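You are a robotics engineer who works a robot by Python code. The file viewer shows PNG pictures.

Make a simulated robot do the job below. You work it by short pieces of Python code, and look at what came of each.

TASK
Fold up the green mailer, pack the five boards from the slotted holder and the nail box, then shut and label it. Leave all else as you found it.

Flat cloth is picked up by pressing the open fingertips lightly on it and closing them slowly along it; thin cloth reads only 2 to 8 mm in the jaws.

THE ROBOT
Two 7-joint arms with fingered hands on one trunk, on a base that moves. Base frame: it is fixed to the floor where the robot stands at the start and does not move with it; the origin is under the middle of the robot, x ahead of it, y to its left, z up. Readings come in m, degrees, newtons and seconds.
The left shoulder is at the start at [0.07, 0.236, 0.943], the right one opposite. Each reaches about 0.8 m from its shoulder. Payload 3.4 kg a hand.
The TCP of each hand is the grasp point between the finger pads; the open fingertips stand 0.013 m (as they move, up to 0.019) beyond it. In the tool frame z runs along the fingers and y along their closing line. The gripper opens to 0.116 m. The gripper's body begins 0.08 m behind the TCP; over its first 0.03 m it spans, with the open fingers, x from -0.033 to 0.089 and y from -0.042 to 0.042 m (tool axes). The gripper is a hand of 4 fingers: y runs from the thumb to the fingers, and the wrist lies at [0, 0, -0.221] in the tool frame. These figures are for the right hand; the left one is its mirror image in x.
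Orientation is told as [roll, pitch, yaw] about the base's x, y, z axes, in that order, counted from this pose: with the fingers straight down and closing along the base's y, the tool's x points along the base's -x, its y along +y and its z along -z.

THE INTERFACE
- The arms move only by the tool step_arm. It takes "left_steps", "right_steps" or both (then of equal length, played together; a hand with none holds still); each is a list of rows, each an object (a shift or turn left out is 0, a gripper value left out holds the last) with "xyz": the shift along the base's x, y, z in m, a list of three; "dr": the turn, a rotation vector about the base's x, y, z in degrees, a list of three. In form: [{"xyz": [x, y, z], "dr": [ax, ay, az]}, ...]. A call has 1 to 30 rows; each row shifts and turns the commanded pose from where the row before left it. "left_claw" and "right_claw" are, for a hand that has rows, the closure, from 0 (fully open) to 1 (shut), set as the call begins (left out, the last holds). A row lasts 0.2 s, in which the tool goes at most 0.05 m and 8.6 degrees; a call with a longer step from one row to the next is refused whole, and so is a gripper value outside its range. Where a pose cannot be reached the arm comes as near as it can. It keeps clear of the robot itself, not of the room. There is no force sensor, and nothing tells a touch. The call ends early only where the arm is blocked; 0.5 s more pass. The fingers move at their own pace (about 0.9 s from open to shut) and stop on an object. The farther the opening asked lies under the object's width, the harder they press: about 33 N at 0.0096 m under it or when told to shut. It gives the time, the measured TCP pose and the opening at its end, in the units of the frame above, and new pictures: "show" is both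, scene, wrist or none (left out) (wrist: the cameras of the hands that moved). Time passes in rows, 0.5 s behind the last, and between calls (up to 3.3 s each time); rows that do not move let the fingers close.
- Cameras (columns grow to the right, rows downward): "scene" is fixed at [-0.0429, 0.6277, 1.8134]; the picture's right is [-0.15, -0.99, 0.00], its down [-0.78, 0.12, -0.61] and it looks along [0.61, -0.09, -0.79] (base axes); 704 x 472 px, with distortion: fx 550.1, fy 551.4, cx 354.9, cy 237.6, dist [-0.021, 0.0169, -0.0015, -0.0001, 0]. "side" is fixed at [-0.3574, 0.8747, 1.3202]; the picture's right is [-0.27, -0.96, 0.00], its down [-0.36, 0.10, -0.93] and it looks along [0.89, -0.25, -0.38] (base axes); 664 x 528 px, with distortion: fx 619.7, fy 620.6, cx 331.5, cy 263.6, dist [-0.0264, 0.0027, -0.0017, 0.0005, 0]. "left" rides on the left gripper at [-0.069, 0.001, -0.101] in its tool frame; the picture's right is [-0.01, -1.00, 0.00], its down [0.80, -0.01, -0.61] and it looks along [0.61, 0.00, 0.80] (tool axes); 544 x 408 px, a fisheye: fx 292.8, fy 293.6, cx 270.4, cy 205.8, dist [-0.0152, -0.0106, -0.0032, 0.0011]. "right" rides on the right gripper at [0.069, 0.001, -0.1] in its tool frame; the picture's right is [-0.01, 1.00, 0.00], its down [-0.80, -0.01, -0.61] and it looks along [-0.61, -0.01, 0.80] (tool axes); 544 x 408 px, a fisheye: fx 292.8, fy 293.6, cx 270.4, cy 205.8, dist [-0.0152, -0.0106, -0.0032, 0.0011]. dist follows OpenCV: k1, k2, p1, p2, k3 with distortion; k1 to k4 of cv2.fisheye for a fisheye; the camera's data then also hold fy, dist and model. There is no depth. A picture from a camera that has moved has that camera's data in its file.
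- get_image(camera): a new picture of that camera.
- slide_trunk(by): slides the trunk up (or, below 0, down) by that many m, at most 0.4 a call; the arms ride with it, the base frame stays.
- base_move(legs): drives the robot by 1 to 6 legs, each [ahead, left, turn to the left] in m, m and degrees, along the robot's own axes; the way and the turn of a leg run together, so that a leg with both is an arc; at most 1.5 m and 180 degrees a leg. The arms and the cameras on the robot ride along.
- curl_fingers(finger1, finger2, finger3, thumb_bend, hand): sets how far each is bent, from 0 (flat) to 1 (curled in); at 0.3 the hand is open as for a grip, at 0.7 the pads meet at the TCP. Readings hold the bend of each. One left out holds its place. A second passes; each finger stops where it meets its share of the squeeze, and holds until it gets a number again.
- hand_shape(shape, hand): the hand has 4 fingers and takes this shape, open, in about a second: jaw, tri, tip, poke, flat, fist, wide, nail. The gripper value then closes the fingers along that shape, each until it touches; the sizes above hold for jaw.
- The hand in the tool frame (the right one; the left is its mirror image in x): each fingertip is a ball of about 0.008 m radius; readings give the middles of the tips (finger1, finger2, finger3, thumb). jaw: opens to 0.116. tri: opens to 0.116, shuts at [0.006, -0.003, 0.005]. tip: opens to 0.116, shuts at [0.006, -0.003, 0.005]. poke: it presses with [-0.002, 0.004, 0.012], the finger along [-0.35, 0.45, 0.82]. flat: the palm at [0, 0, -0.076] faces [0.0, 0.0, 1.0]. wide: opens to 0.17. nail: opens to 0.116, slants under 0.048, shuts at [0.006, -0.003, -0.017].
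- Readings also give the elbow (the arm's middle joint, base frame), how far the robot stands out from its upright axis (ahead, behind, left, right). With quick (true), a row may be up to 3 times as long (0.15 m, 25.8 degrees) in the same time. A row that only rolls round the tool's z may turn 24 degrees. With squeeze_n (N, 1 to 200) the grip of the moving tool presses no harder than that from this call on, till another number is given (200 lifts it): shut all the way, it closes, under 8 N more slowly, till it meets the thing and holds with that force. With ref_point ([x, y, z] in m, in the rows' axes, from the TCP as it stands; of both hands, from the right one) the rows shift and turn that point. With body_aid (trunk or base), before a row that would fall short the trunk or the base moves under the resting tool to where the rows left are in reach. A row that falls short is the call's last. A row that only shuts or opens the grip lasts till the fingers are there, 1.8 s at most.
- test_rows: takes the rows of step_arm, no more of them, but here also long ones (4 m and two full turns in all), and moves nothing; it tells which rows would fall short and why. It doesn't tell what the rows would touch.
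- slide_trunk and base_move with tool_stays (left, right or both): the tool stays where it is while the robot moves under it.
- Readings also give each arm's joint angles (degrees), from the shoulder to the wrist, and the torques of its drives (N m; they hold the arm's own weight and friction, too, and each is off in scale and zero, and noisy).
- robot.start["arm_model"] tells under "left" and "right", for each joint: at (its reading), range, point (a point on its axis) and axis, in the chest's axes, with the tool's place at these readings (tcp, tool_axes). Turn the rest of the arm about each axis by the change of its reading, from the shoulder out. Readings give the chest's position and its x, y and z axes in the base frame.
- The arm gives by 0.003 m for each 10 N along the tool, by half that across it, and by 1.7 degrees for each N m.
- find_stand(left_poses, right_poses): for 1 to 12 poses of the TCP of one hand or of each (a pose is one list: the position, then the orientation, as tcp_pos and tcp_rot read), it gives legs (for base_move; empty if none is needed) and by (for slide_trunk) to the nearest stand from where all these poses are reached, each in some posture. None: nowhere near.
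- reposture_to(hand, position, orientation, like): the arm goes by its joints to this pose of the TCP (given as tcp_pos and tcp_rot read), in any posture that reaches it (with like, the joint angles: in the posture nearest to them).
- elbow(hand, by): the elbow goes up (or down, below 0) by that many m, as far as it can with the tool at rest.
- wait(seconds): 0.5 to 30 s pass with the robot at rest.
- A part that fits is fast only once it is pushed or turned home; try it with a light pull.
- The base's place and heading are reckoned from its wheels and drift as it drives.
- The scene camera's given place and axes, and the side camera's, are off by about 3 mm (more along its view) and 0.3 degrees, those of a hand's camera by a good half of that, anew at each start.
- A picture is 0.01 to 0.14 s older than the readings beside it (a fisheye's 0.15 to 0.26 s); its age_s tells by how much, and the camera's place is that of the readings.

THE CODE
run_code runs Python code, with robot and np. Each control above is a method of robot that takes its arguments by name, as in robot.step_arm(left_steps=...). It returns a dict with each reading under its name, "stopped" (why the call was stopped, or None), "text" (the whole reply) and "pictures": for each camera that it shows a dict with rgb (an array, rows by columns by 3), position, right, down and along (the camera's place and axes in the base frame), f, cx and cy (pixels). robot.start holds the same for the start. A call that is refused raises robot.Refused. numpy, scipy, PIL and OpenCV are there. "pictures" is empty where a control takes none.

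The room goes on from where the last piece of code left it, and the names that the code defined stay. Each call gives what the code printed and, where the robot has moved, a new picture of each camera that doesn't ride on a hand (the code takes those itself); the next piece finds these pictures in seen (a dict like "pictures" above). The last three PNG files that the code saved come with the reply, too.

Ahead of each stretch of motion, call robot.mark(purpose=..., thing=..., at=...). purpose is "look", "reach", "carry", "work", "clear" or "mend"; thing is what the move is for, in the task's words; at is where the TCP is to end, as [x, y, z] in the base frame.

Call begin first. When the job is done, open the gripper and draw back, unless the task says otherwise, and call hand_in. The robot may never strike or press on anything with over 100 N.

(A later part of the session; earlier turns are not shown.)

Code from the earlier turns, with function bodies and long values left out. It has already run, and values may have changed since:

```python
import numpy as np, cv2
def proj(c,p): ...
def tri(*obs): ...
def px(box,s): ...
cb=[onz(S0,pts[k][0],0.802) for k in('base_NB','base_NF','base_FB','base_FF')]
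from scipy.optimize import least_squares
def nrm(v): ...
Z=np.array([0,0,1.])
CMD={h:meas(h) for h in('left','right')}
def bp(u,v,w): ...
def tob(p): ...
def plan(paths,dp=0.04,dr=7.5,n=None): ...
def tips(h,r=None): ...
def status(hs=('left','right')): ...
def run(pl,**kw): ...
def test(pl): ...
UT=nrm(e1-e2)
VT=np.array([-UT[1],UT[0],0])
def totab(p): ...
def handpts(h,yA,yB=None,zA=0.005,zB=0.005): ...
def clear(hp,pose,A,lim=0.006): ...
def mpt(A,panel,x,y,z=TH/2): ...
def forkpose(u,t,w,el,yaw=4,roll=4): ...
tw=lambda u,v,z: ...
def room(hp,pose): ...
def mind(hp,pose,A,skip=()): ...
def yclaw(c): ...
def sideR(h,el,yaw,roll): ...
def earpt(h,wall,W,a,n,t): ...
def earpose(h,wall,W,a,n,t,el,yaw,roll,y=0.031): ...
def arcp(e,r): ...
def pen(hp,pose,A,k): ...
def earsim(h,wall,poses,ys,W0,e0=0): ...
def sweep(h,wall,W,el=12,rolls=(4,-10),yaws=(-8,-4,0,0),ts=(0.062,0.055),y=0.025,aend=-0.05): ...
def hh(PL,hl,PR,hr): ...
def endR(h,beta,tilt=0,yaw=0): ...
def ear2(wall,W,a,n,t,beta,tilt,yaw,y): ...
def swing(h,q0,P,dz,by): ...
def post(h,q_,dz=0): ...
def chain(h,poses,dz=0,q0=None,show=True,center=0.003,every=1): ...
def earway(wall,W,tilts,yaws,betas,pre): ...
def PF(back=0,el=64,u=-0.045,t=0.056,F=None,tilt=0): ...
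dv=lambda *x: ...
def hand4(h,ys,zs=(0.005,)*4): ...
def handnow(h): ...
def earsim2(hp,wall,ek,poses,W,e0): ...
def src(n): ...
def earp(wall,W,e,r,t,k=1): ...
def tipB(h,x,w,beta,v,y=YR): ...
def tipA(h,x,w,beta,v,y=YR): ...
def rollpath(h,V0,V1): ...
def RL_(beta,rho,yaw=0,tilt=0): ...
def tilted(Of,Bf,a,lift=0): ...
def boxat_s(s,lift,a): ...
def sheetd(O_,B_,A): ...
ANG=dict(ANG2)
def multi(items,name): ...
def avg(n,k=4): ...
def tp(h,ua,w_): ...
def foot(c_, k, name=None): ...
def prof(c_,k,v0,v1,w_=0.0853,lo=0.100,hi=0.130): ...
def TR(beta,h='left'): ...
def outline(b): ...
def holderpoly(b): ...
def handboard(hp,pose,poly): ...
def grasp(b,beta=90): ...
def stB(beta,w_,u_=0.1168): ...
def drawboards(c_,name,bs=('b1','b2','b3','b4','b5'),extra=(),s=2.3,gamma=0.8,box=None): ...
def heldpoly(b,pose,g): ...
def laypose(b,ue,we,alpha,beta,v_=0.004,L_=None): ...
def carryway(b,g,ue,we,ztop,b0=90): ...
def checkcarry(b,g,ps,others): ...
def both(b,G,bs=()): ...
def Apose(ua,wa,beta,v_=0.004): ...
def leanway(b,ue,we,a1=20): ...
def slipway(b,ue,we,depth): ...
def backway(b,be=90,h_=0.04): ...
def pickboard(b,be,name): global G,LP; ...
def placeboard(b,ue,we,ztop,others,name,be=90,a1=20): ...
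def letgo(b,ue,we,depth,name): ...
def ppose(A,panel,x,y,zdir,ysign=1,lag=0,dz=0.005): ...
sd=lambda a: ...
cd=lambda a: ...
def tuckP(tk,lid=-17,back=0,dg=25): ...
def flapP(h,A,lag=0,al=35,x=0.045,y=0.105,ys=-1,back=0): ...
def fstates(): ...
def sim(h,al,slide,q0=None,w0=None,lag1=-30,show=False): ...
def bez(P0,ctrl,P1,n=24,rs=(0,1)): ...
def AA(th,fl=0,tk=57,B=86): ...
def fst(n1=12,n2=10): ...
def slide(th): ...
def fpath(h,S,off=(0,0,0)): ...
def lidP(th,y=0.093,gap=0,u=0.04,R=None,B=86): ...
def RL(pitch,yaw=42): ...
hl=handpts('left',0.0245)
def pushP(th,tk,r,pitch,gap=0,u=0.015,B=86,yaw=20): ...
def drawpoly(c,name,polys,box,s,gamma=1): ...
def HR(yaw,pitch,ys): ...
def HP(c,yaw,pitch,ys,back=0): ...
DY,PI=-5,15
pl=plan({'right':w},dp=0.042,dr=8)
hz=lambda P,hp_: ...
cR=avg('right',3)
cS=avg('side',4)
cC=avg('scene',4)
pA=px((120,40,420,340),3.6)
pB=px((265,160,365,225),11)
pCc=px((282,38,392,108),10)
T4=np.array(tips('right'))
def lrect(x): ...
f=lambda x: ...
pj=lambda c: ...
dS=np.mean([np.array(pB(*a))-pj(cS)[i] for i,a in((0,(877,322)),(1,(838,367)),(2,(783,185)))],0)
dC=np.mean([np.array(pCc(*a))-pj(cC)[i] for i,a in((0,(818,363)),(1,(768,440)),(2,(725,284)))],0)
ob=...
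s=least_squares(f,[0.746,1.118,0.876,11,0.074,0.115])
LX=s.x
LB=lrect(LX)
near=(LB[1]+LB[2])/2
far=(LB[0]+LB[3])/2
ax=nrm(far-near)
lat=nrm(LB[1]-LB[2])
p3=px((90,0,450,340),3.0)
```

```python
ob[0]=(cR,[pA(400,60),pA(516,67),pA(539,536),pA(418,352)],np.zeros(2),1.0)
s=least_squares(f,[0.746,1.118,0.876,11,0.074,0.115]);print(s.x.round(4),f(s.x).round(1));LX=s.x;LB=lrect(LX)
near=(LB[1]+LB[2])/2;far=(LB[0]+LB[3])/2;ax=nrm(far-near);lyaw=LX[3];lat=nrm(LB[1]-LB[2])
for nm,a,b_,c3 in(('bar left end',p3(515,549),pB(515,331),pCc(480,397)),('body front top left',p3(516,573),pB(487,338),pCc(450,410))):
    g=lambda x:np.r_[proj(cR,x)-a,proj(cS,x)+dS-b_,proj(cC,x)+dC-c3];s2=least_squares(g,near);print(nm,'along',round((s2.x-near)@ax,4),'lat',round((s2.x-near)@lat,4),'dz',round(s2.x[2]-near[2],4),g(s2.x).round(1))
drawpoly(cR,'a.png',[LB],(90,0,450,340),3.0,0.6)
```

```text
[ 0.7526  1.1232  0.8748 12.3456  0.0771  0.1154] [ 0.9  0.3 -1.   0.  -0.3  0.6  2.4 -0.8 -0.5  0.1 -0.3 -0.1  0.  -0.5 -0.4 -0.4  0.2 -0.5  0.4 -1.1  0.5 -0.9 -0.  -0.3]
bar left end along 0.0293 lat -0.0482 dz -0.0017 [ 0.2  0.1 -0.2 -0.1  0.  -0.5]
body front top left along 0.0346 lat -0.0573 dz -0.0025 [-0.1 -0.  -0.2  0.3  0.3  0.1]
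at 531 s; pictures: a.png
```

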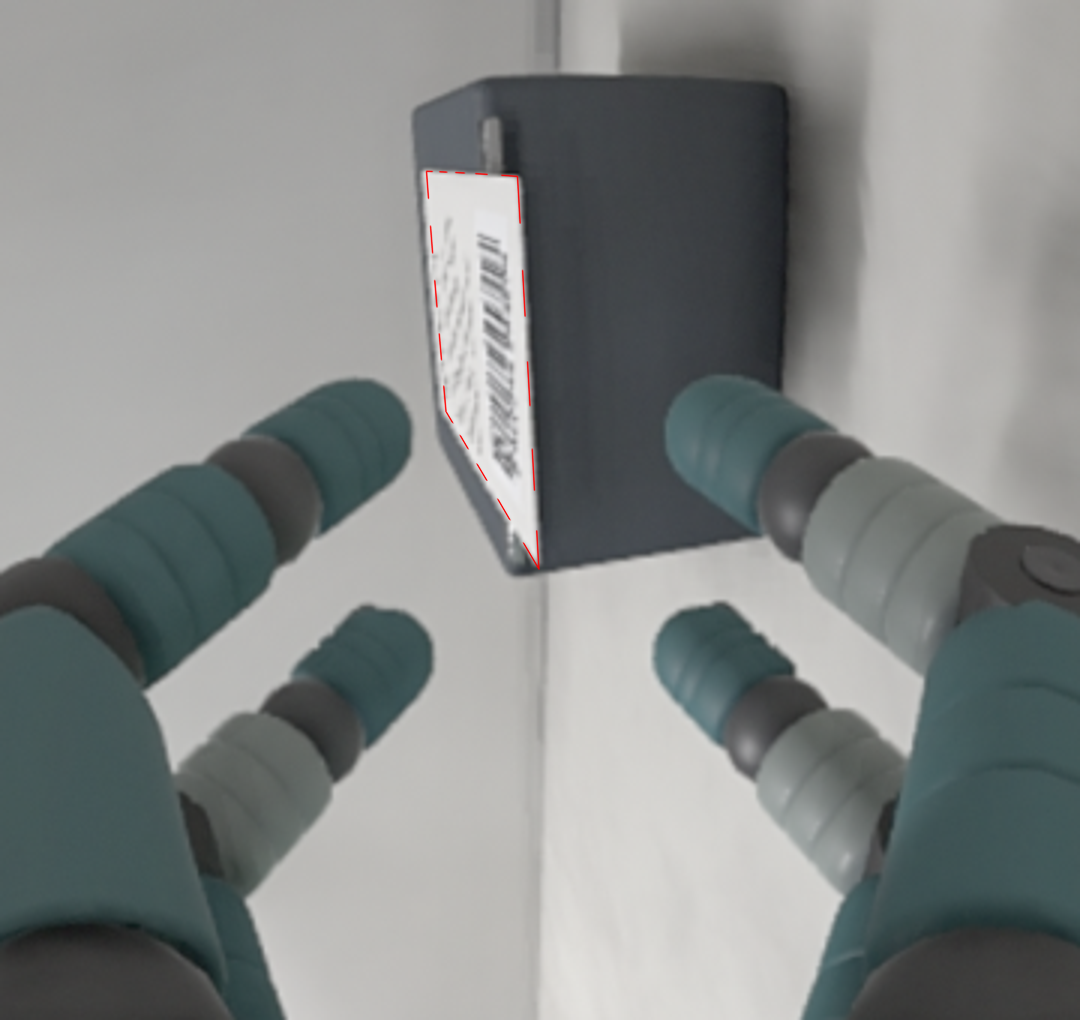

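```python
G=HP(near+ax*0.013,lyaw+DY,PI,-1);Gc=(G[0]+0.0035*Z+0.0005*ax,G[1])
pl=plan({'right':[Gc]},dp=0.016)
robot.mark(purpose='reach',thing='label on its dispenser',at=[float(x) for x in G[0]])
run(pl);status(('right',))
rel=lambda p:np.array([(p-near)@lat,(p-near)@ax,p[2]-near[2]]).round(4)
print([rel(t) for t in tips('right')],rel(np.mean(tips('right'),0)))
cR=avg('right',2);cS=avg('side',3)
drawpoly(cR,'a.png',[LB],(90,20,450,380),3.0,0.7);drawpoly(cS,'b.png',[LB],(265,160,365,225),11,0.8)
```

```text
right tcp [0.3978 0.2418 0.0789] err mm [-0.7  0.2 -0.2] deg 0.4 open 0.033 bend [0.59, 0.59, 0.59, 0.58] q [  42   48  -94   41 -108  -38   19] elbow [0.71 0.73 1.17]
   tips [[(416.6), (244.7), (55.5)], [(379.7), (236.0), (54.4)], [(377.3), (248.6), (100.3)], [(414.3), (255.8), (100.8)]]
[array([ 0.0177,  0.0062, -0.0188]), array([-0.0201,  0.0089, -0.0199]), array([-0.0186,  0.0217,  0.026 ]), array([0.0189, 0.0175, 0.0265])] [-0.0005  0.0136  0.0034]
Traceback (most recent call last):
  File "code141", line 10, in avg
    cs_=[cam(n) for _ in range(k)];c_=dict(cs_[0]);c_['rgb']=np.mean([np.asarray(x['rgb'],float) for x in cs_],0);return c_
         ~~~^^^
  File "code21", line 8, in cam
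    def cam(n): return fix(robot.get_image(camera=n)['pictures'][n],n)
                       ~~~^^^^^^^^^^^^^^^^^^^^^^^^^^^^^^^^^^^^^^^^^^^^
  File "code21", line 7, in fix
    return odo(adj(c,CC[i,:3],CC[i,3:]),OD)
  File "code20", line 25, in odo
    Rz=Rot.from_rotvec([0,0,x[2]]).as_matrix();p=np.array(c['position']);return adj(c,Rz@(p-ob)+ob+[x[0],x[1],0]-p,np.array([0,0,x[2]]))
                                                                                          ~^~~
ValueError: setting an array element with a sequence. The requested array has an inhomogeneous shape after 2 dimensions. The detected shape was (3, 4) + inhomogeneous part.
at 532 s; pictures: scene, side
```

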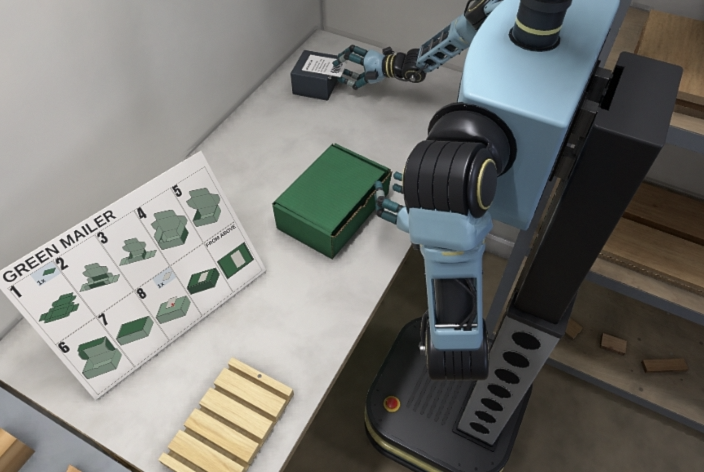

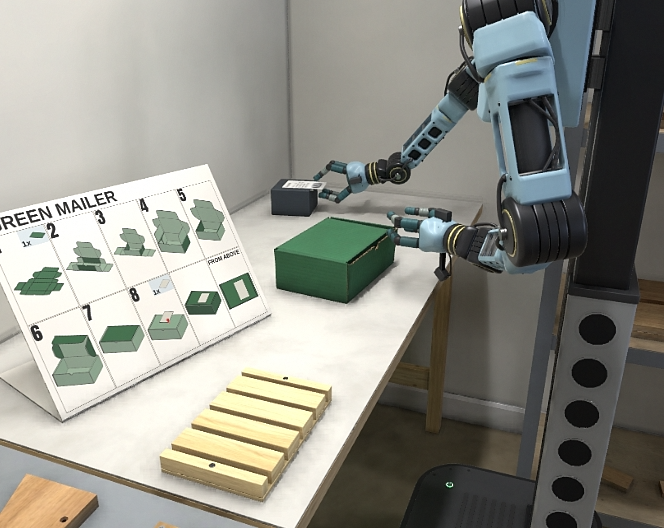

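```python
import linecache,re
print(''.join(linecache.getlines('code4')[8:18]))
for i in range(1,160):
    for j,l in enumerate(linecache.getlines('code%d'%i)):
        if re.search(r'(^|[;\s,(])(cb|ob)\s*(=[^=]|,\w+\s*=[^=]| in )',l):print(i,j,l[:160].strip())
print(cb)
cS_old=cS
```

```text
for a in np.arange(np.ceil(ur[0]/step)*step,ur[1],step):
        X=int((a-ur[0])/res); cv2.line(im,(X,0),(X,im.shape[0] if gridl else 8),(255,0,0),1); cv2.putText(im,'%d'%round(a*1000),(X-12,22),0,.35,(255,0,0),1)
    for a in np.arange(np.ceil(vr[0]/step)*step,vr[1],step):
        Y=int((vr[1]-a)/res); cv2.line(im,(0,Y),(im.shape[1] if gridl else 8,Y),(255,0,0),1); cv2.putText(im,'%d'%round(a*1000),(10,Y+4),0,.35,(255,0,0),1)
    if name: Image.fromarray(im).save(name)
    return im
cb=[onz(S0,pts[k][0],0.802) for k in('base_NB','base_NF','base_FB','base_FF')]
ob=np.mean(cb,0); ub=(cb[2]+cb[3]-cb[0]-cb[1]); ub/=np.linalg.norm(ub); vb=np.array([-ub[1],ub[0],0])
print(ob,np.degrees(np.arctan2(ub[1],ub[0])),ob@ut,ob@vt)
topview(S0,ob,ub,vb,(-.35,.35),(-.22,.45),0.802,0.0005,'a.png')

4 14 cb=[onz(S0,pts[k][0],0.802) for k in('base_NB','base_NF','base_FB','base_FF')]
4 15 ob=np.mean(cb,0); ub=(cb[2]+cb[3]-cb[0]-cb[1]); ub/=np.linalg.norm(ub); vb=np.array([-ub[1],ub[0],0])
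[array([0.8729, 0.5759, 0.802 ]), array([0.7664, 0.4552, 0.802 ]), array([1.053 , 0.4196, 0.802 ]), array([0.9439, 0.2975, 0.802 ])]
at 532 s; pictures: none, as the robot has not moved
```

```python
ob=np.mean(cb,0)
cR=avg('right',2);cS=avg('side',3);print(np.array(cS['position'])-np.array(cS_old['position']))
drawpoly(cR,'a.png',[LB],(90,20,450,380),3.0,0.7);drawpoly(cS,'b.png',[LB],(265,160,365,225),11,0.8)
```

```text
[0. 0. 0.]
at 532 s; pictures: a.png, b.png
```

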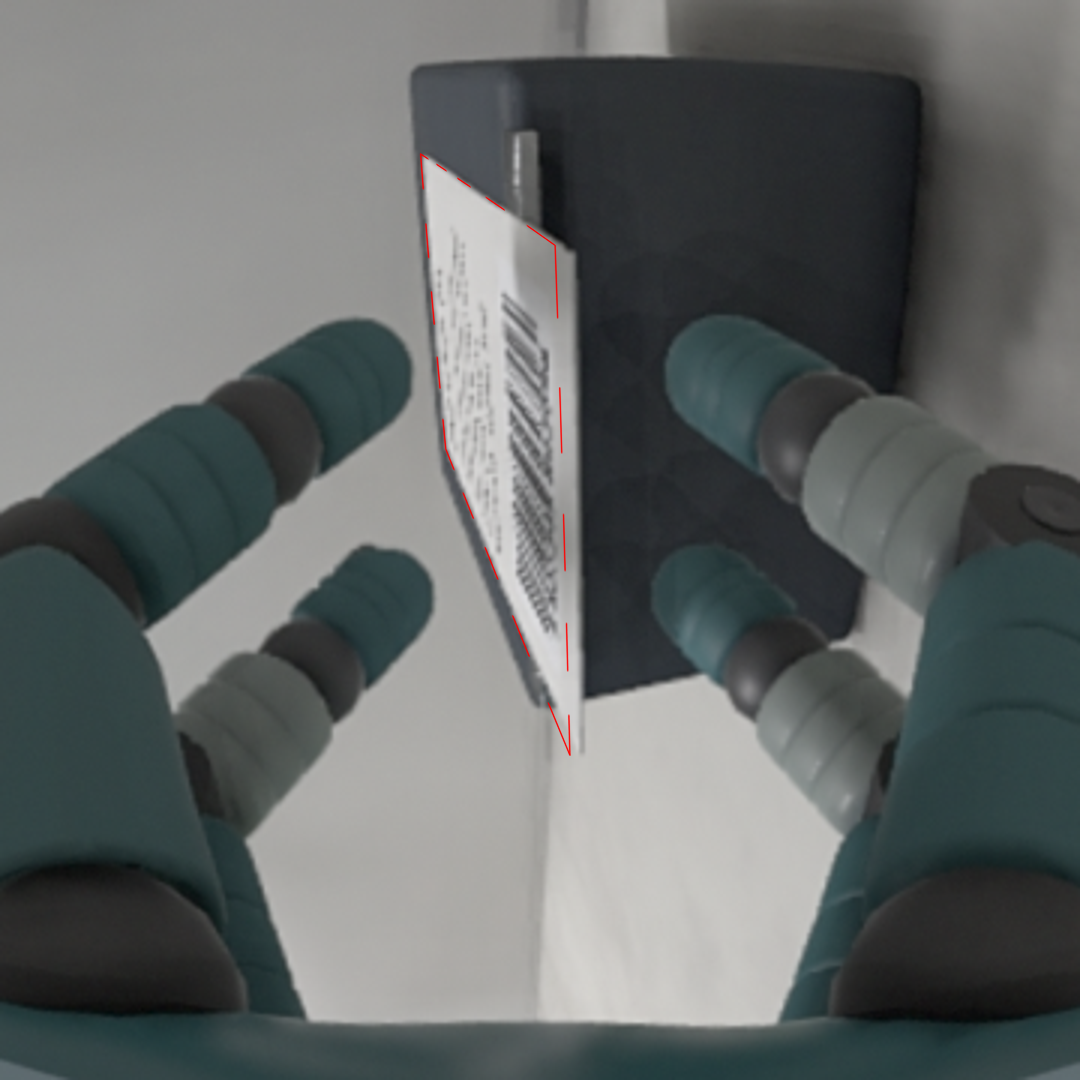

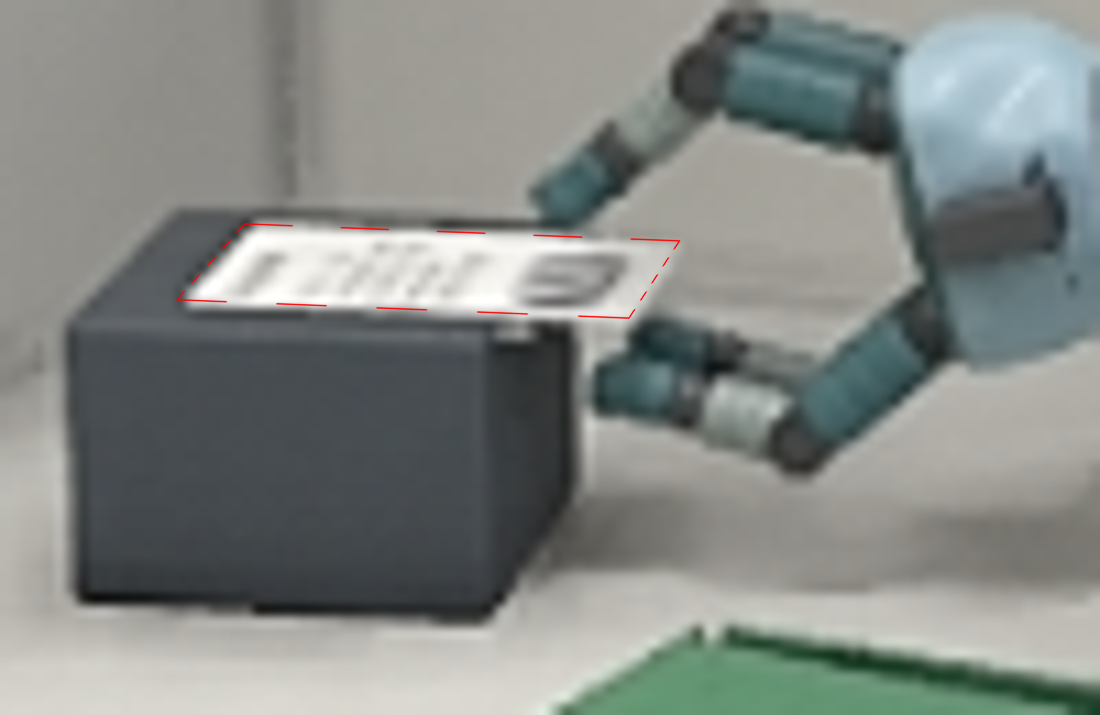

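```python
Gc=(CMD['right'][0]-0.004*Z,CMD['right'][1])
run({'right':[Gc,Gc,Gc,Gc]},right_claw=1.0,squeeze_n=200);status(('right',))
print([rel(t) for t in tips('right')],rel(np.mean(tips('right'),0)))
cR=avg('right',2);cS=avg('side',3);cC=avg('scene',3)
drawpoly(cR,'a.png',[LB],(90,20,450,380),3.0,0.7);drawpoly(cS,'b.png',[LB],(265,160,365,225),11,0.8);drawpoly(cC,'c.png',[LB],(282,38,392,108),10,0.9)
```

```text
right tcp [0.3985 0.2423 0.0728] err mm [-0.   0.7 -2.3] deg 0.4 open 0.0013 bend [0.71, 0.7, 0.68, 0.69] q [  42   46  -94   38 -109  -38   20] elbow [0.7  0.73 1.16]
   tips [[(416.2), (249.0), (64.9)], [(379.4), (241.7), (64.6)], [(378.6), (245.3), (82.4)], [(415.7), (253.8), (80.9)]]
[array([ 0.0187,  0.0105, -0.0094]), array([-0.0187,  0.0144, -0.0098]), array([-0.0183,  0.0182,  0.0081]), array([0.0196, 0.0152, 0.0066])] [ 0.0003  0.0146 -0.0011]
at 533 s; pictures: scene, side, a.png, b.png, c.png
```

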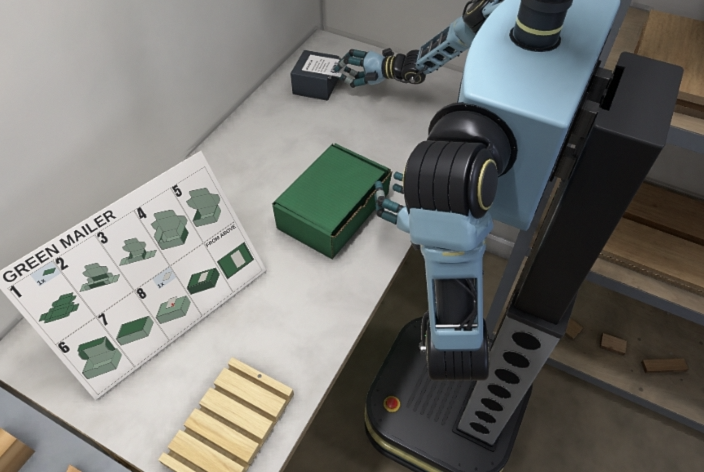

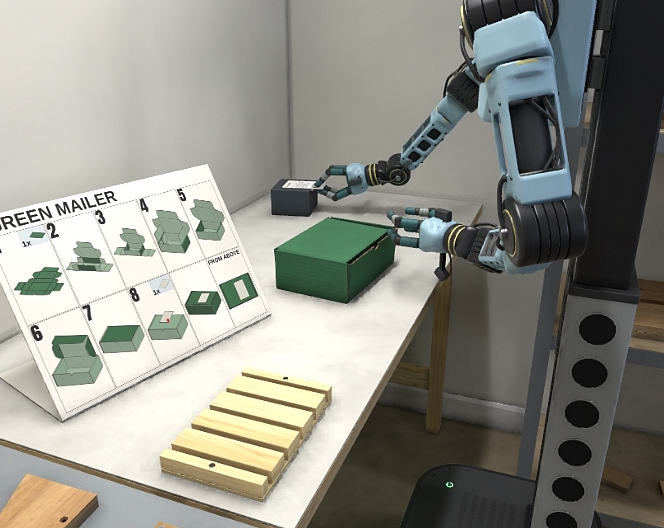

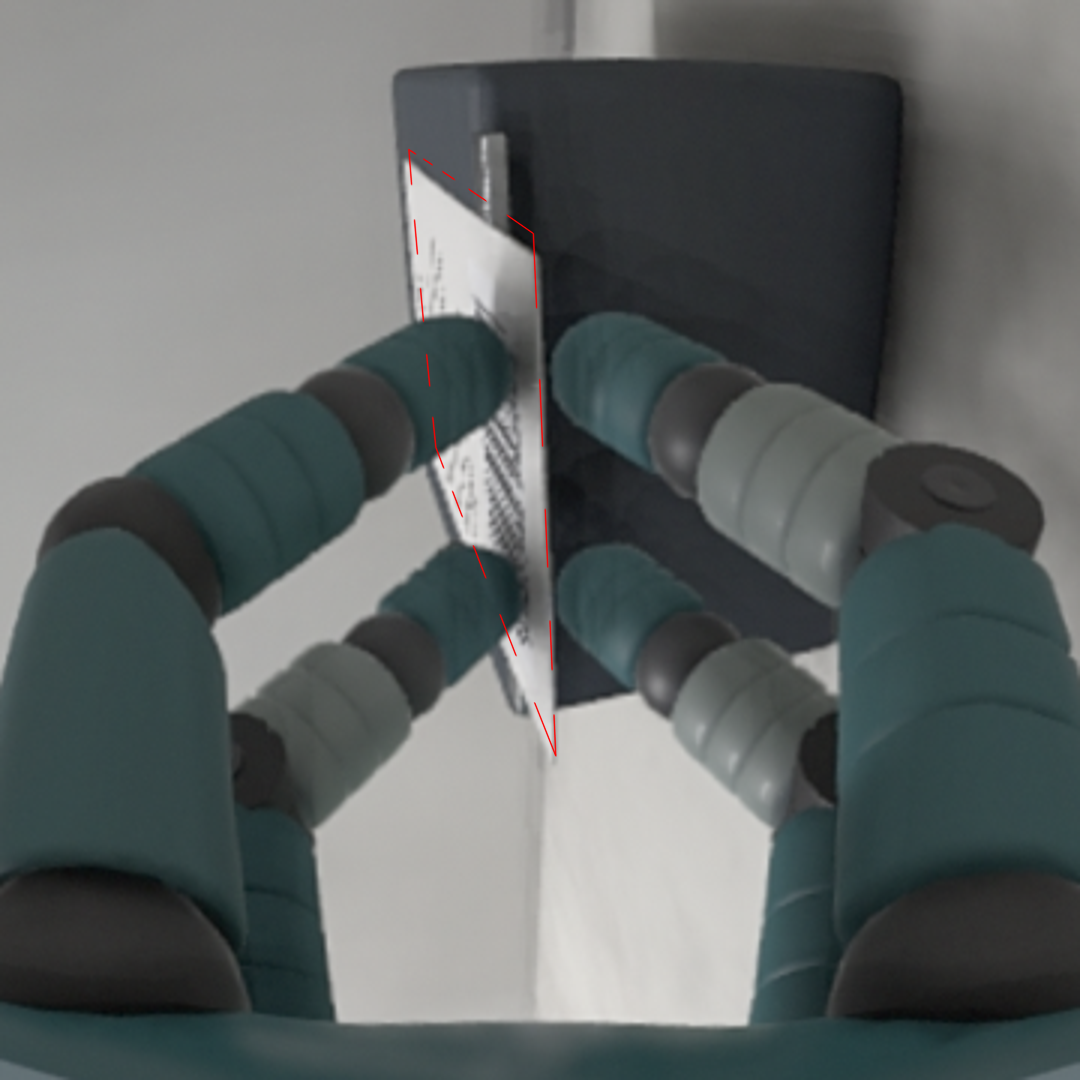

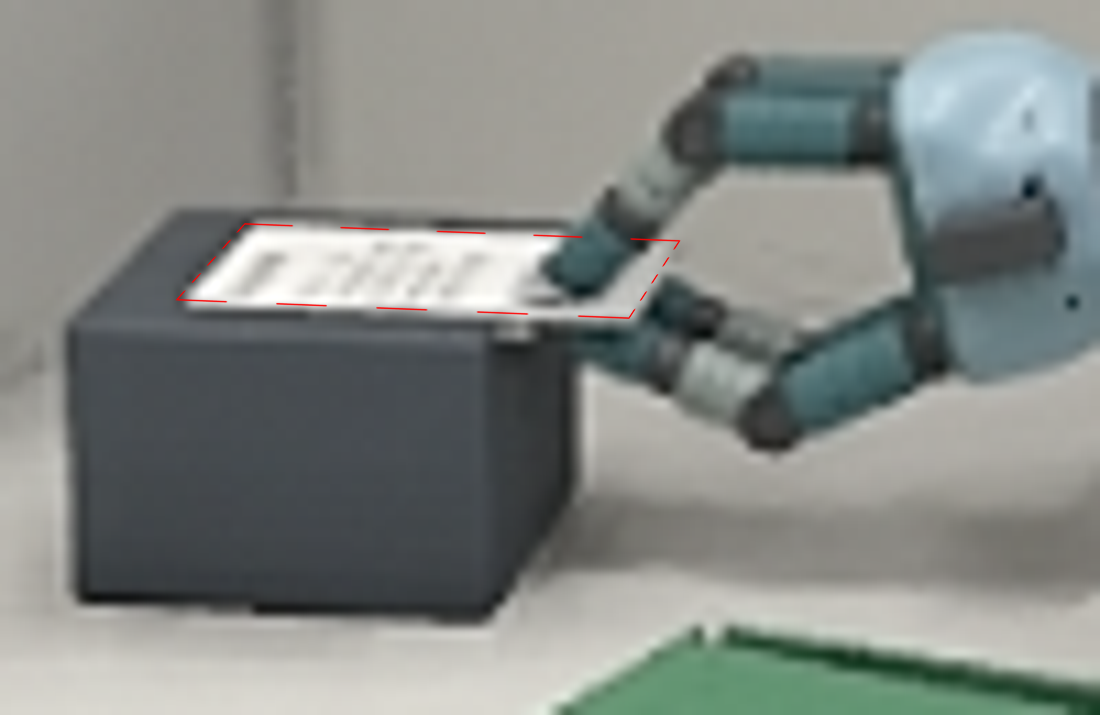

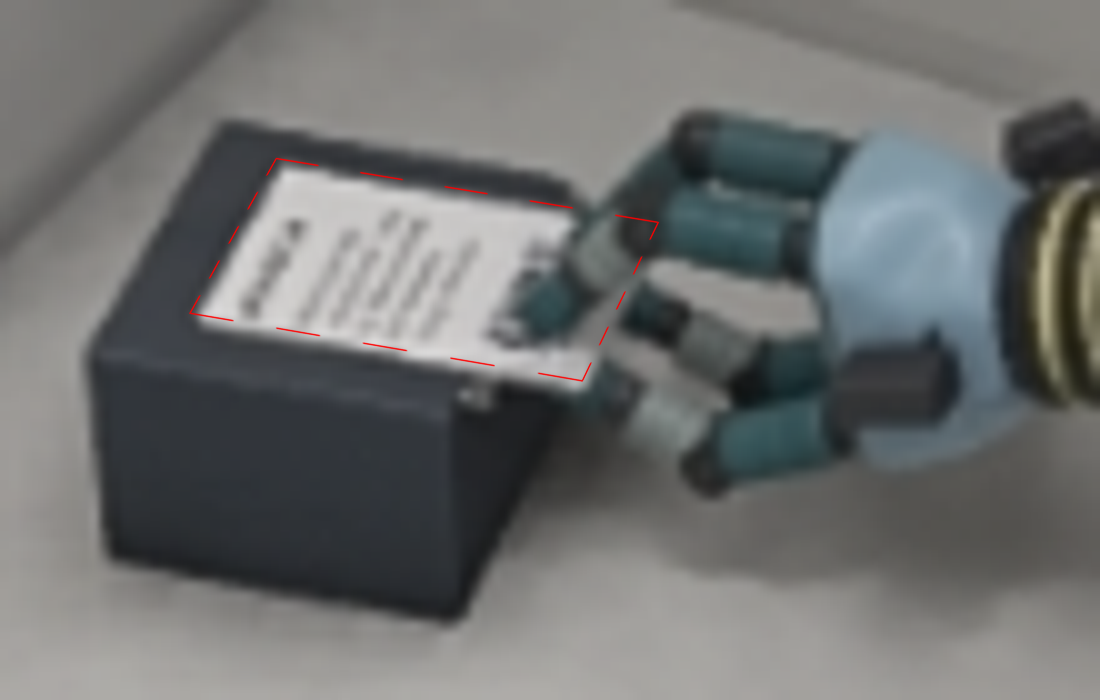

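```python
P=CMD['right']
w=[(P[0]+h_*Z+b_*ax,P[1]) for h_,b_ in((0.006,0),(0.013,0.0),(0.021,0.0),(0.030,-0.001),(0.040,-0.004))]
robot.mark(purpose='work',thing='peel the label off its dispenser',at=[float(x) for x in w[-1][0]])
run({'right':w});status(('right',))
print([rel(t) for t in tips('right')],rel(np.mean(tips('right'),0)))
cR=avg('right',2);cS=avg('side',3);cC=avg('scene',3)
drawpoly(cR,'a.png',[LB],(90,20,450,380),3.0,0.7);drawpoly(cS,'b.png',[LB],(265,155,365,225),11,0.8);drawpoly(cC,'c.png',[LB],(282,33,392,108),10,0.9)
```

```text
right tcp [0.3994 0.2375 0.1119] err mm [-0.4 -0.3 -3.2] deg 0.6 open 0.0026 bend [0.73, 0.72, 0.71, 0.69] q [  43   58  -90   56 -104  -33   11] elbow [0.74 0.71 1.2 ]
   tips [[(417.4), (243.9), (108.2)], [(380.7), (236.1), (108.5)], [(381.2), (238.1), (116.8)], [(415.4), (245.2), (117.6)]]
[array([0.0183, 0.0052, 0.0339]), array([-0.019 ,  0.0087,  0.0342]), array([-0.018 ,  0.0105,  0.0425]), array([0.0168, 0.007 , 0.0433])] [-0.0005  0.0079  0.0385]
at 535 s; pictures: scene, side, a.png, b.png, c.png
```

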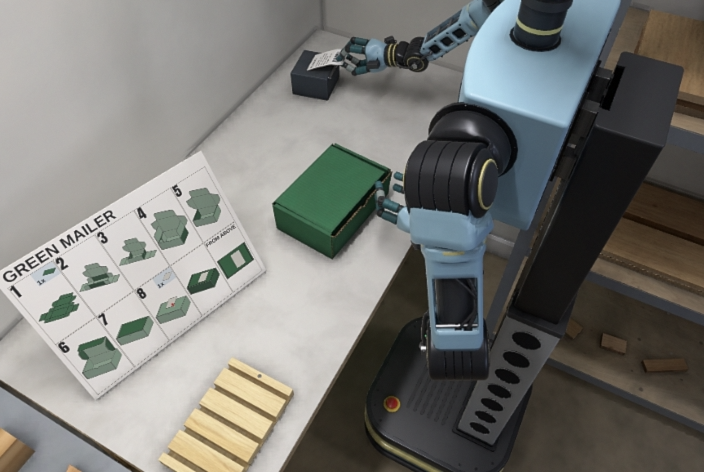

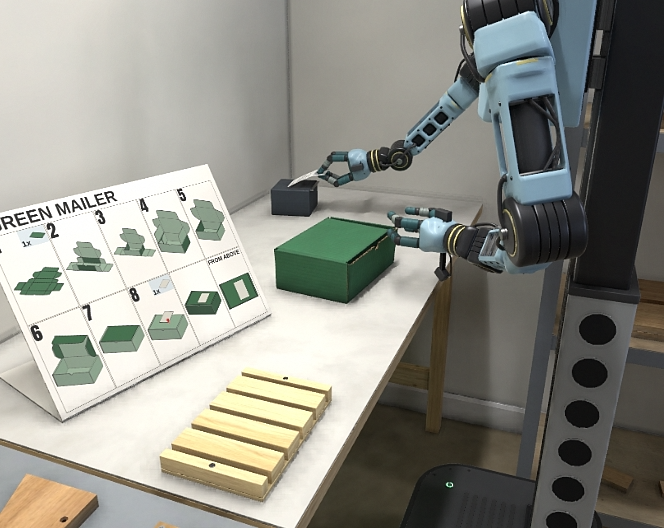

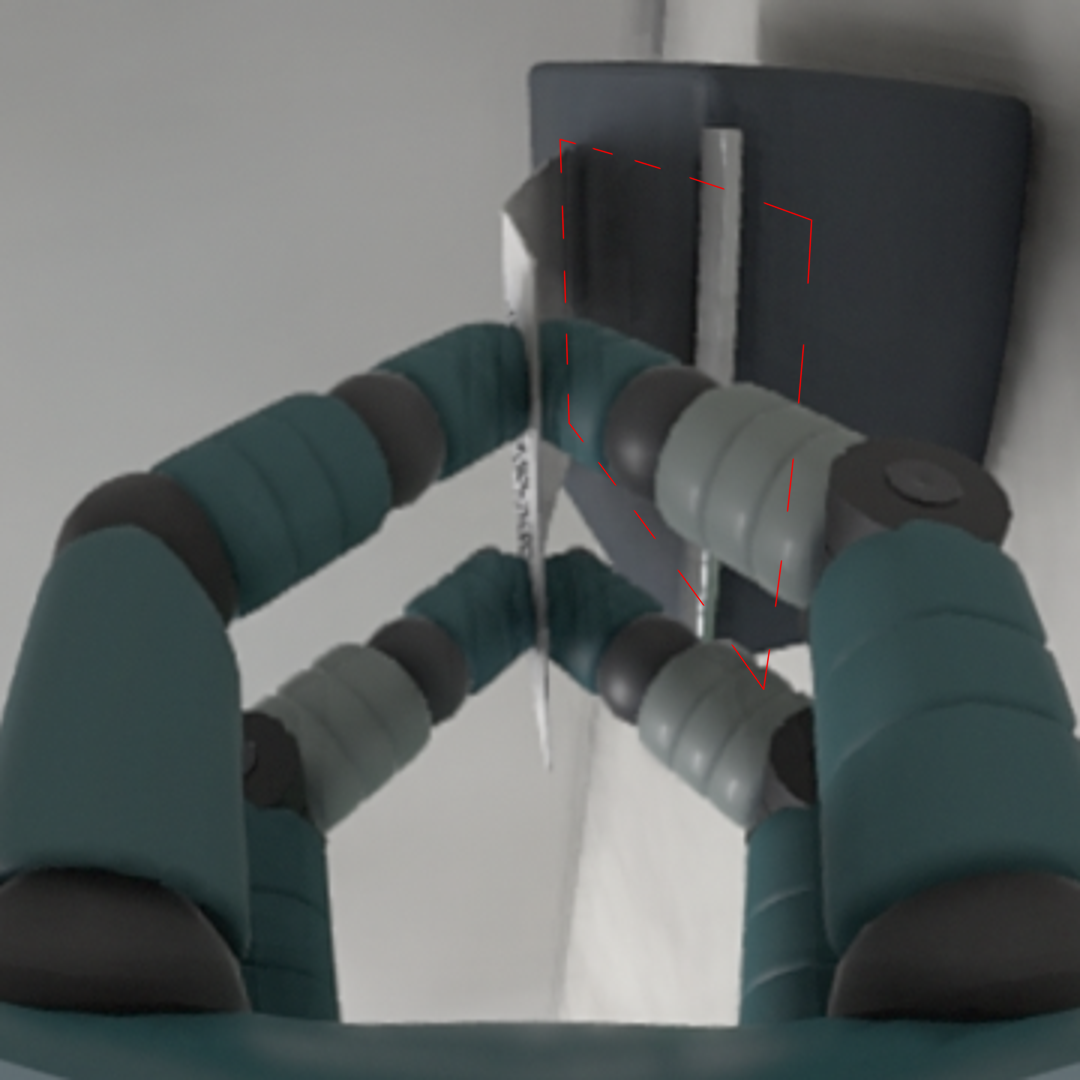

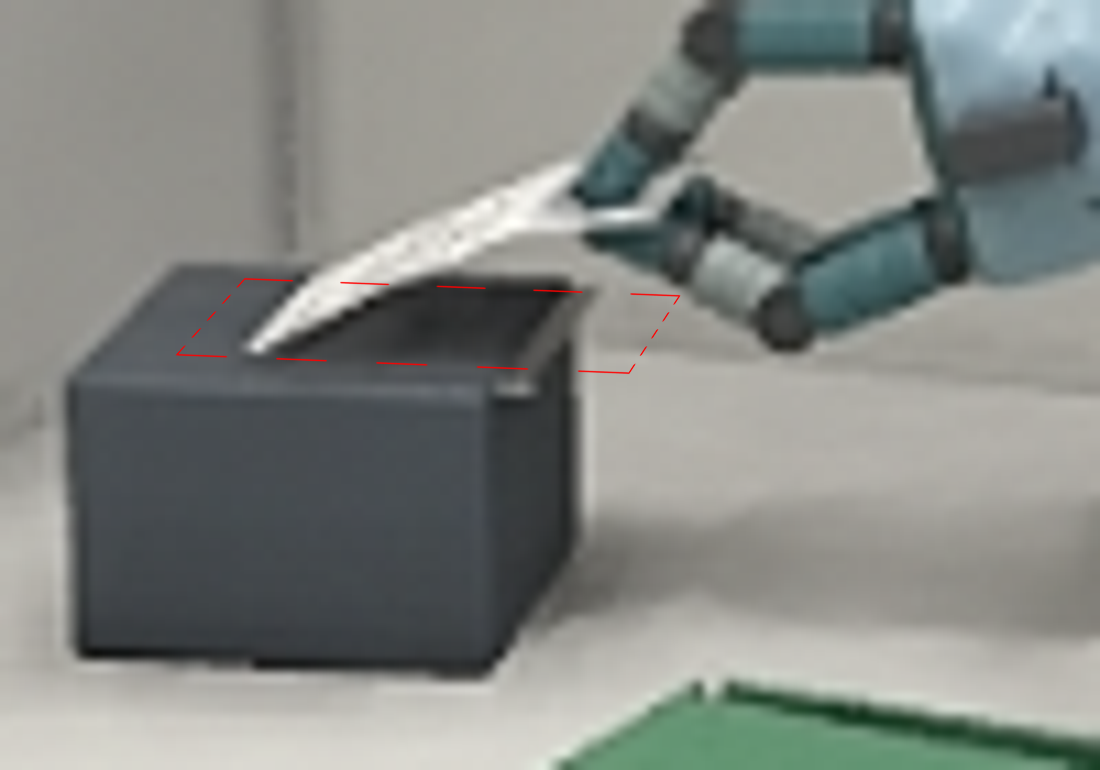

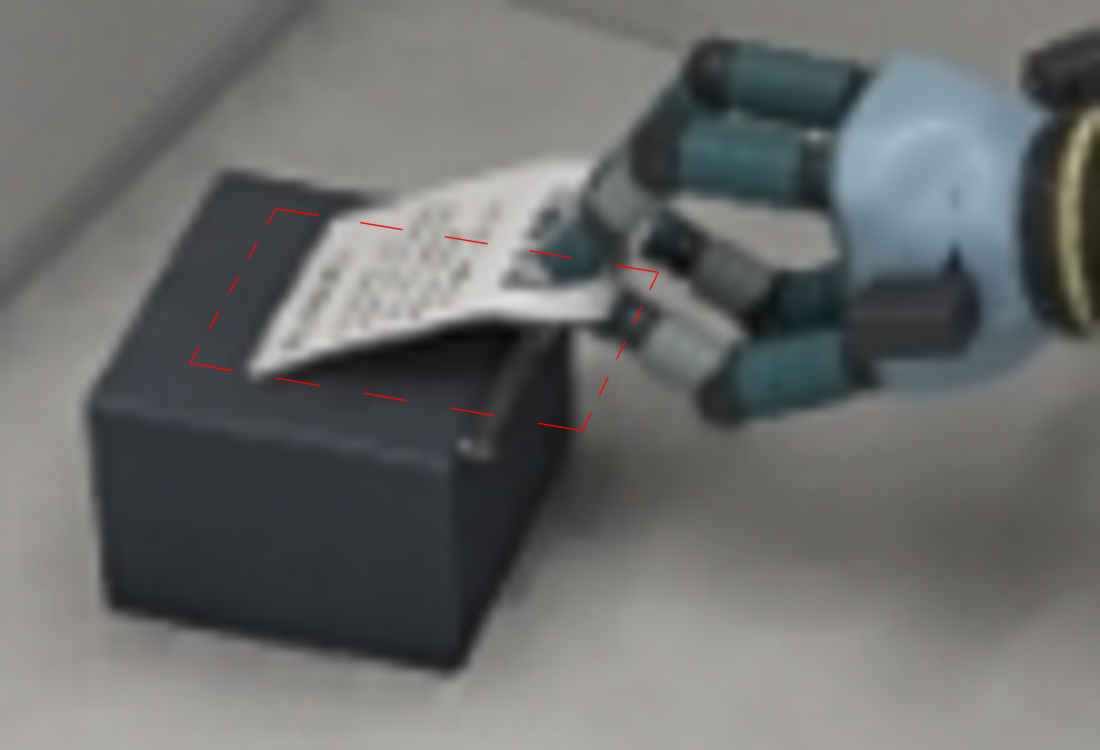

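```python
BY=-5.0
HV_=HP(bp(0.02,-0.022,0.165),BY+DY,20,-1)
P=CMD['right']
wR=bez(P,[P[0]+0.07*Z-0.02*ax,HV_[0]+0.03*Z+0.15*UT+0.05*VT],HV_)
WL=(bp(-0.065,0.028,0.15),endR('left',84,-6))
Q=CMD['left'];wL=bez(Q,[Q[0]+dv(-0.04,0.0,0.06),bp(-0.075,-0.04,0.185)],WL)
pl=plan({'left':wL,'right':wR},dp=0.03,dr=7.5);print(len(pl['left']))
hc=handpts('right',0.005)
print([round(mind(hl,P,ANG)[0]*1000) for P in pl['left']]);print([round(mind(hc,P,ANG)[0]*1000) for P in pl['right']]);print([hh(a,hl,b_,hc).split()[-1] for a,b_ in zip(pl['left'],pl['right'])])
qL=chain('left',pl['left'],every=3);qR=chain('right',pl['right'],every=4)
PRS=(bp(0.02,0.025,0.098),endR('left',90,-10));chain('left',[PRS],q0=qL)
LOW=HP(bp(0.02,-0.038,0.104),BY+DY,32,-1);chain('right',[LOW],q0=qR);print(hh(PRS,hl,LOW,hc),clear(hc,LOW,ANG,0.02))
test({'left':pl['left']+[PRS],'right':pl['right']+[LOW]})
```

```text
17
[37, 43, 48, 52, 55, 57, 59, 61, 63, 66, 67, 66, 65, 63, 60, 56, 48]
[249, 233, 216, 200, 177, 154, 134, 115, 97, 82, 70, 64, 64, 61, 61, 58, 53]
['348', '326', '302', '279', '253', '227', '204', '182', '164', '141', '115', '96', '76', '65', '55', '32', '25']
   [ 0.007 -0.122  0.155] [-40  17 -47 118 -88 -23 -11] 0.0 elbow [0.   0.43 1.1 ] wrist [0.23 0.62 1.02] 
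   [-0.017 -0.101  0.17 ] [-33  18 -48 132 -38 -45 -52] 0.0 elbow [-0.    0.46  1.09] wrist [0.22 0.66 1.09] 
   [-0.039 -0.071  0.175] [-20  11 -43 134 -15 -73 -64] 0.0 elbow [0.03 0.51 1.06] wrist [0.22 0.73 1.15] 
   [-0.057 -0.035  0.172] [ -5   0 -34 125  -3 -97 -68] 0.0 elbow [0.08 0.59 1.05] wrist [0.22 0.82 1.18] 
   [-0.066  0.003  0.161] [  11   -8  -27  104    4 -111  -68] 0.0 elbow [0.11 0.67 1.06] wrist [0.24 0.92 1.18] 
   [-0.065  0.028  0.15 ] [  23  -12  -23   85    7 -114  -67] 0.0 elbow [0.13 0.72 1.09] wrist [0.25 0.98 1.17] 
   [0.332 0.171 0.167] [ 33  74 -80  99 -57 -36 -44] 0.0 elbow [0.79 0.65 1.24] wrist [0.68 0.86 1.03] shelf 45
   [0.24  0.104 0.18 ] [ 30  71 -82 119 -43 -58 -64] 0.0 elbow [0.78 0.66 1.22] wrist [0.57 0.8  1.05] shelf 45
   [0.145 0.041 0.181] [ 26  55 -86 126 -43 -80 -77] 0.0 elbow [0.74 0.67 1.16] wrist [0.46 0.74 1.05] shelf 47
   [ 0.045 -0.015  0.171] [ 20  31 -88 117 -49 -96 -85] 0.0 elbow [0.64 0.68 1.09] wrist [0.34 0.7  1.05] shelf 56
   [ 0.02  -0.027  0.167] [ 19  24 -89 113 -50 -98 -86] 0.0 elbow [0.62 0.68 1.07] wrist [0.31 0.69 1.04] shelf 65
   [0.02  0.025 0.098] [  32  -23  -29   55    4 -102  -58] 0.0 elbow [0.18 0.74 1.13] wrist [0.36 0.99 1.12] 
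   [ 0.02  -0.042  0.107] [ 16  24 -86 109 -40 -93 -84] 0.0 elbow [0.62 0.67 1.07] wrist [0.32 0.7  1.02] shelf 65
thtip-f3tip 25 F/f2dist -0, lid/f2dist 5, tuck/f2dist 5
every row is in reach
left fingertips at the last pose, as now bent (base frame): [[0.866, 0.503, 0.897], [0.892, 0.53, 0.891], [0.856, 0.564, 0.89], [0.831, 0.537, 0.896]]
right fingertips at the last pose, as now bent (base frame): [[0.827, 0.471, 0.9], [0.802, 0.499, 0.9], [0.805, 0.503, 0.907], [0.83, 0.475, 0.907]]
at 535 s; pictures: scene, side
```

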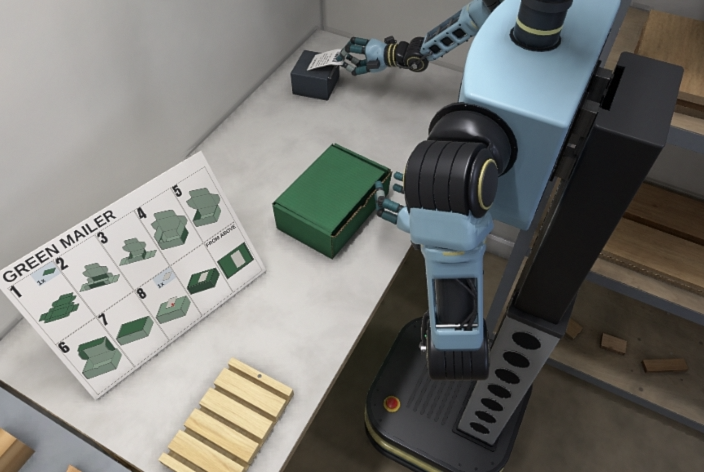

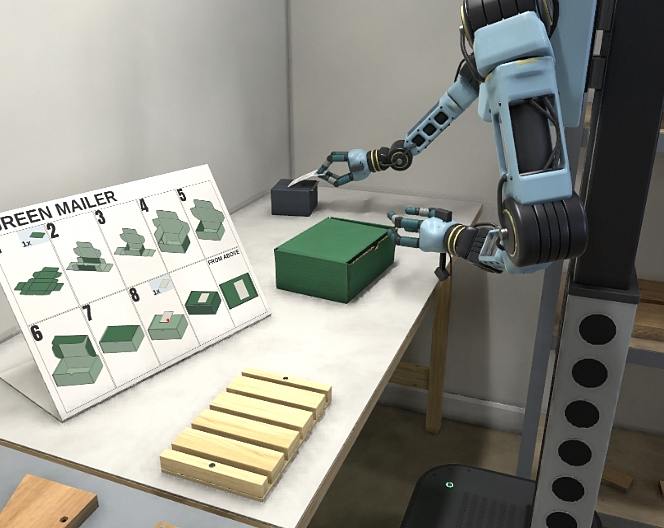

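```python
for be,tl,via in((65,-8,None),(70,-8,(bp(-0.09,-0.07,0.16),RL(35,60))),(80,-8,(bp(-0.10,-0.06,0.16),RL(40,70)))):
    print(be,tl)
    WL=(bp(-0.07,0.028,0.145),endR('left',be,tl))
    if via is None:wL=bez(Q,[Q[0]+dv(-0.05,0.0,0.05),bp(-0.09,-0.04,0.175)],WL)
    else:wL=bez(Q,[Q[0]+dv(-0.07,0.0,0.03)],via)+bez(via,[bp(-0.11,-0.01,0.165)],WL)
    pl=plan({'left':wL,'right':wR},dp=0.03,dr=7.8);print(len(pl['left']),min(round(mind(hl,P,ANG)[0]*1000) for P in pl['left']),min(int(hh(a,hl,b_,hc).split()[-1]) for a,b_ in zip(pl['left'],pl['right'])))
    qL=chain('left',pl['left'],every=3);PRS=(bp(0.02,0.025,0.098),endR('left',be,tl));chain('left',[PRS],q0=qL)
```

```text
65 -8
17 35 38
   [ 0.003 -0.122  0.15 ] [-37  21 -48 118 -88 -22  -4] 0.0 elbow [-0.02  0.45  1.1 ] wrist [0.22 0.62 1.01] 
   [-0.025 -0.101  0.163] [-26  30 -49 132 -30 -40 -41] 0.0 elbow [-0.06  0.5   1.09] wrist [0.19 0.67 1.08] 
   [-0.05  -0.071  0.167] [-10  32 -45 135   4 -62 -47] 0.0 elbow [-0.07  0.57  1.08] wrist [0.17 0.74 1.13] 
   [-0.067 -0.035  0.164] [  5  27 -38 126  31 -79 -50] 0.0 elbow [-0.05  0.63  1.07] wrist [0.16 0.83 1.15] 
   [-0.073  0.003  0.154] [ 20  19 -36 106  47 -91 -52] 0.0 elbow [-0.02  0.7   1.08] wrist [0.17 0.93 1.16] 
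   [-0.07   0.028  0.145] [ 29  13 -36  87  53 -96 -54] 0.0 elbow [0.01 0.74 1.1 ] wrist [0.17 1.   1.14] 
   [0.02  0.025 0.098] [ 31   1 -44  73  47 -86 -52] 0.0 elbow [0.07 0.75 1.1 ] wrist [0.26 0.98 1.1 ] 
70 -8
17 35 36
   [-0.031 -0.117  0.15 ] [-27  40 -46 123 -69 -12 -18] 0.0 elbow [-0.1   0.5   1.11] wrist [0.14 0.66 1.02] 
   [-0.083 -0.078  0.16 ] [ 36  66 -89 129   4 -15 -50] 0.0 elbow [-0.18  0.67  1.21] wrist [0.08 0.77 1.08] 
   [-0.096 -0.042  0.161] [  63   61 -104  127   40  -27  -54] 0.0 elbow [-0.17  0.73  1.24] wrist [0.09 0.83 1.12] 
   [-0.094 -0.013  0.158] [  71   50 -102  118   64  -41  -48] 0.0 elbow [-0.13  0.77  1.25] wrist [0.13 0.88 1.15] 
   [-0.083  0.013  0.152] [ 73  38 -99 101  84 -54 -43] 0.0 elbow [-0.09  0.81  1.25] wrist [0.17 0.95 1.16] 
   [-0.07   0.028  0.145] [ 72  28 -97  87  95 -63 -40] 0.0 elbow [-0.05  0.83  1.24] wrist [0.19 1.   1.15] 
   [0.02  0.025 0.098] [ 67  11 -99  71  92 -59 -37] 0.0 elbow [0.04 0.84 1.21] wrist [0.28 0.98 1.1 ] 
80 -8
19 34 31
   [-0.022 -0.119  0.148] [-29  37 -45 122 -75  -9 -15] 0.0 elbow [-0.09  0.49  1.11] wrist [0.15 0.66 1.01] 
   [-0.072 -0.088  0.158] [ 32  65 -88 129  -4 -14 -48] 0.0 elbow [-0.18  0.67  1.2 ] wrist [0.08 0.76 1.07] 
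   [-0.102 -0.049  0.161] [  90   55 -133  124   45  -11  -63] 0.0 elbow [-0.15  0.76  1.3 ] wrist [0.08 0.84 1.12] 
   [-0.1   -0.024  0.16 ] [  92   47 -127  121   62  -27  -51] 0.0 elbow [-0.13  0.79  1.31] wrist [0.12 0.87 1.15] 
   [-0.092 -0.001  0.156] [  92   36 -122  110   81  -40  -43] 0.0 elbow [-0.08  0.82  1.32] wrist [0.17 0.92 1.16] 
   [-0.077  0.021  0.148] [  89   23 -117   92   99  -54  -37] 0.0 elbow [-0.03  0.85  1.3 ] wrist [0.21 0.97 1.17] 
   [-0.07   0.028  0.145] [  87   19 -115   84  104  -59  -35] 0.0 elbow [-0.01  0.85  1.3 ] wrist [0.23 0.99 1.16] 
   [0.02  0.025 0.098] [  79    1 -115   66  103  -58  -33] 0.0 elbow [0.08 0.85 1.26] wrist [0.32 0.98 1.11]
at 535 s; pictures: none, as the robot has not moved
```

```python
WL=(bp(-0.065,0.028,0.14),endR('left',65,-8))
wL=bez(Q,[Q[0]+dv(-0.05,0.0,0.05),bp(-0.085,-0.04,0.17)],WL)
pl=plan({'left':wL,'right':wR},dp=0.03,dr=7.8);print(min(int(room(hl,P).split()[-1]) for P in pl['left']))
robot.mark(purpose='carry',thing='label to the lid of the green mailer',at=[float(x) for x in HV_[0]])
run(pl);status()
tgt=np.array([bp(*mpt(ANG,'lid',0.020+a*0.0385,0.161+0.077+b_*0.0577,0)) for a,b_ in((1,-1),(1,1),(-1,1),(-1,-1))]);print([tob(p).round(4) for p in tgt])
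cL=avg('left',3);cR=avg('right',2);cS=avg('side',4);cC=avg('scene',4)
drawpoly(cL,'a.png',[tgt],(0,0,544,408),2.2,0.8);drawpoly(cS,'b.png',[tgt],(265,160,415,310),7,0.8);drawpoly(cR,'c.png',[tgt],(0,0,544,408),2.0,0.8)
```

```text
86
left tcp [-0.065   0.0281  0.138 ] err mm [-0.   0.1 -2. ] deg 0.3 open 0.0321 bend [0.59, 0.59, 0.59, 0.59] q [ 28  11 -35  87  51 -96 -54] elbow [0.02 0.74 1.09]
   tips [[(-41.0), (9.7), (146.2)], [(-41.9), (47.2), (142.0)], [(-85.1), (44.7), (120.2)], [(-85.7), (7.4), (125.9)]]
right tcp [ 0.0177 -0.0281  0.1627] err mm [-1.9 -1.4 -4. ] deg 0.5 open 0.0023 bend [0.73, 0.72, 0.71, 0.69] q [  21   24  -91  113  -49 -100  -84] elbow [0.61 0.68 1.08]
   tips [[(36.8), (-27.7), (158.8)], [(-0.5), (-24.2), (159.1)], [(0.7), (-21.7), (167.3)], [(37.3), (-25.9), (167.7)]]
[array([0.0585, 0.0638, 0.0847]), array([ 0.0585, -0.0516,  0.0821]), array([-0.0185, -0.0516,  0.0821]), array([-0.0185,  0.0638,  0.0847])]
at 540 s; pictures: scene, side, a.png, b.png, c.png
```

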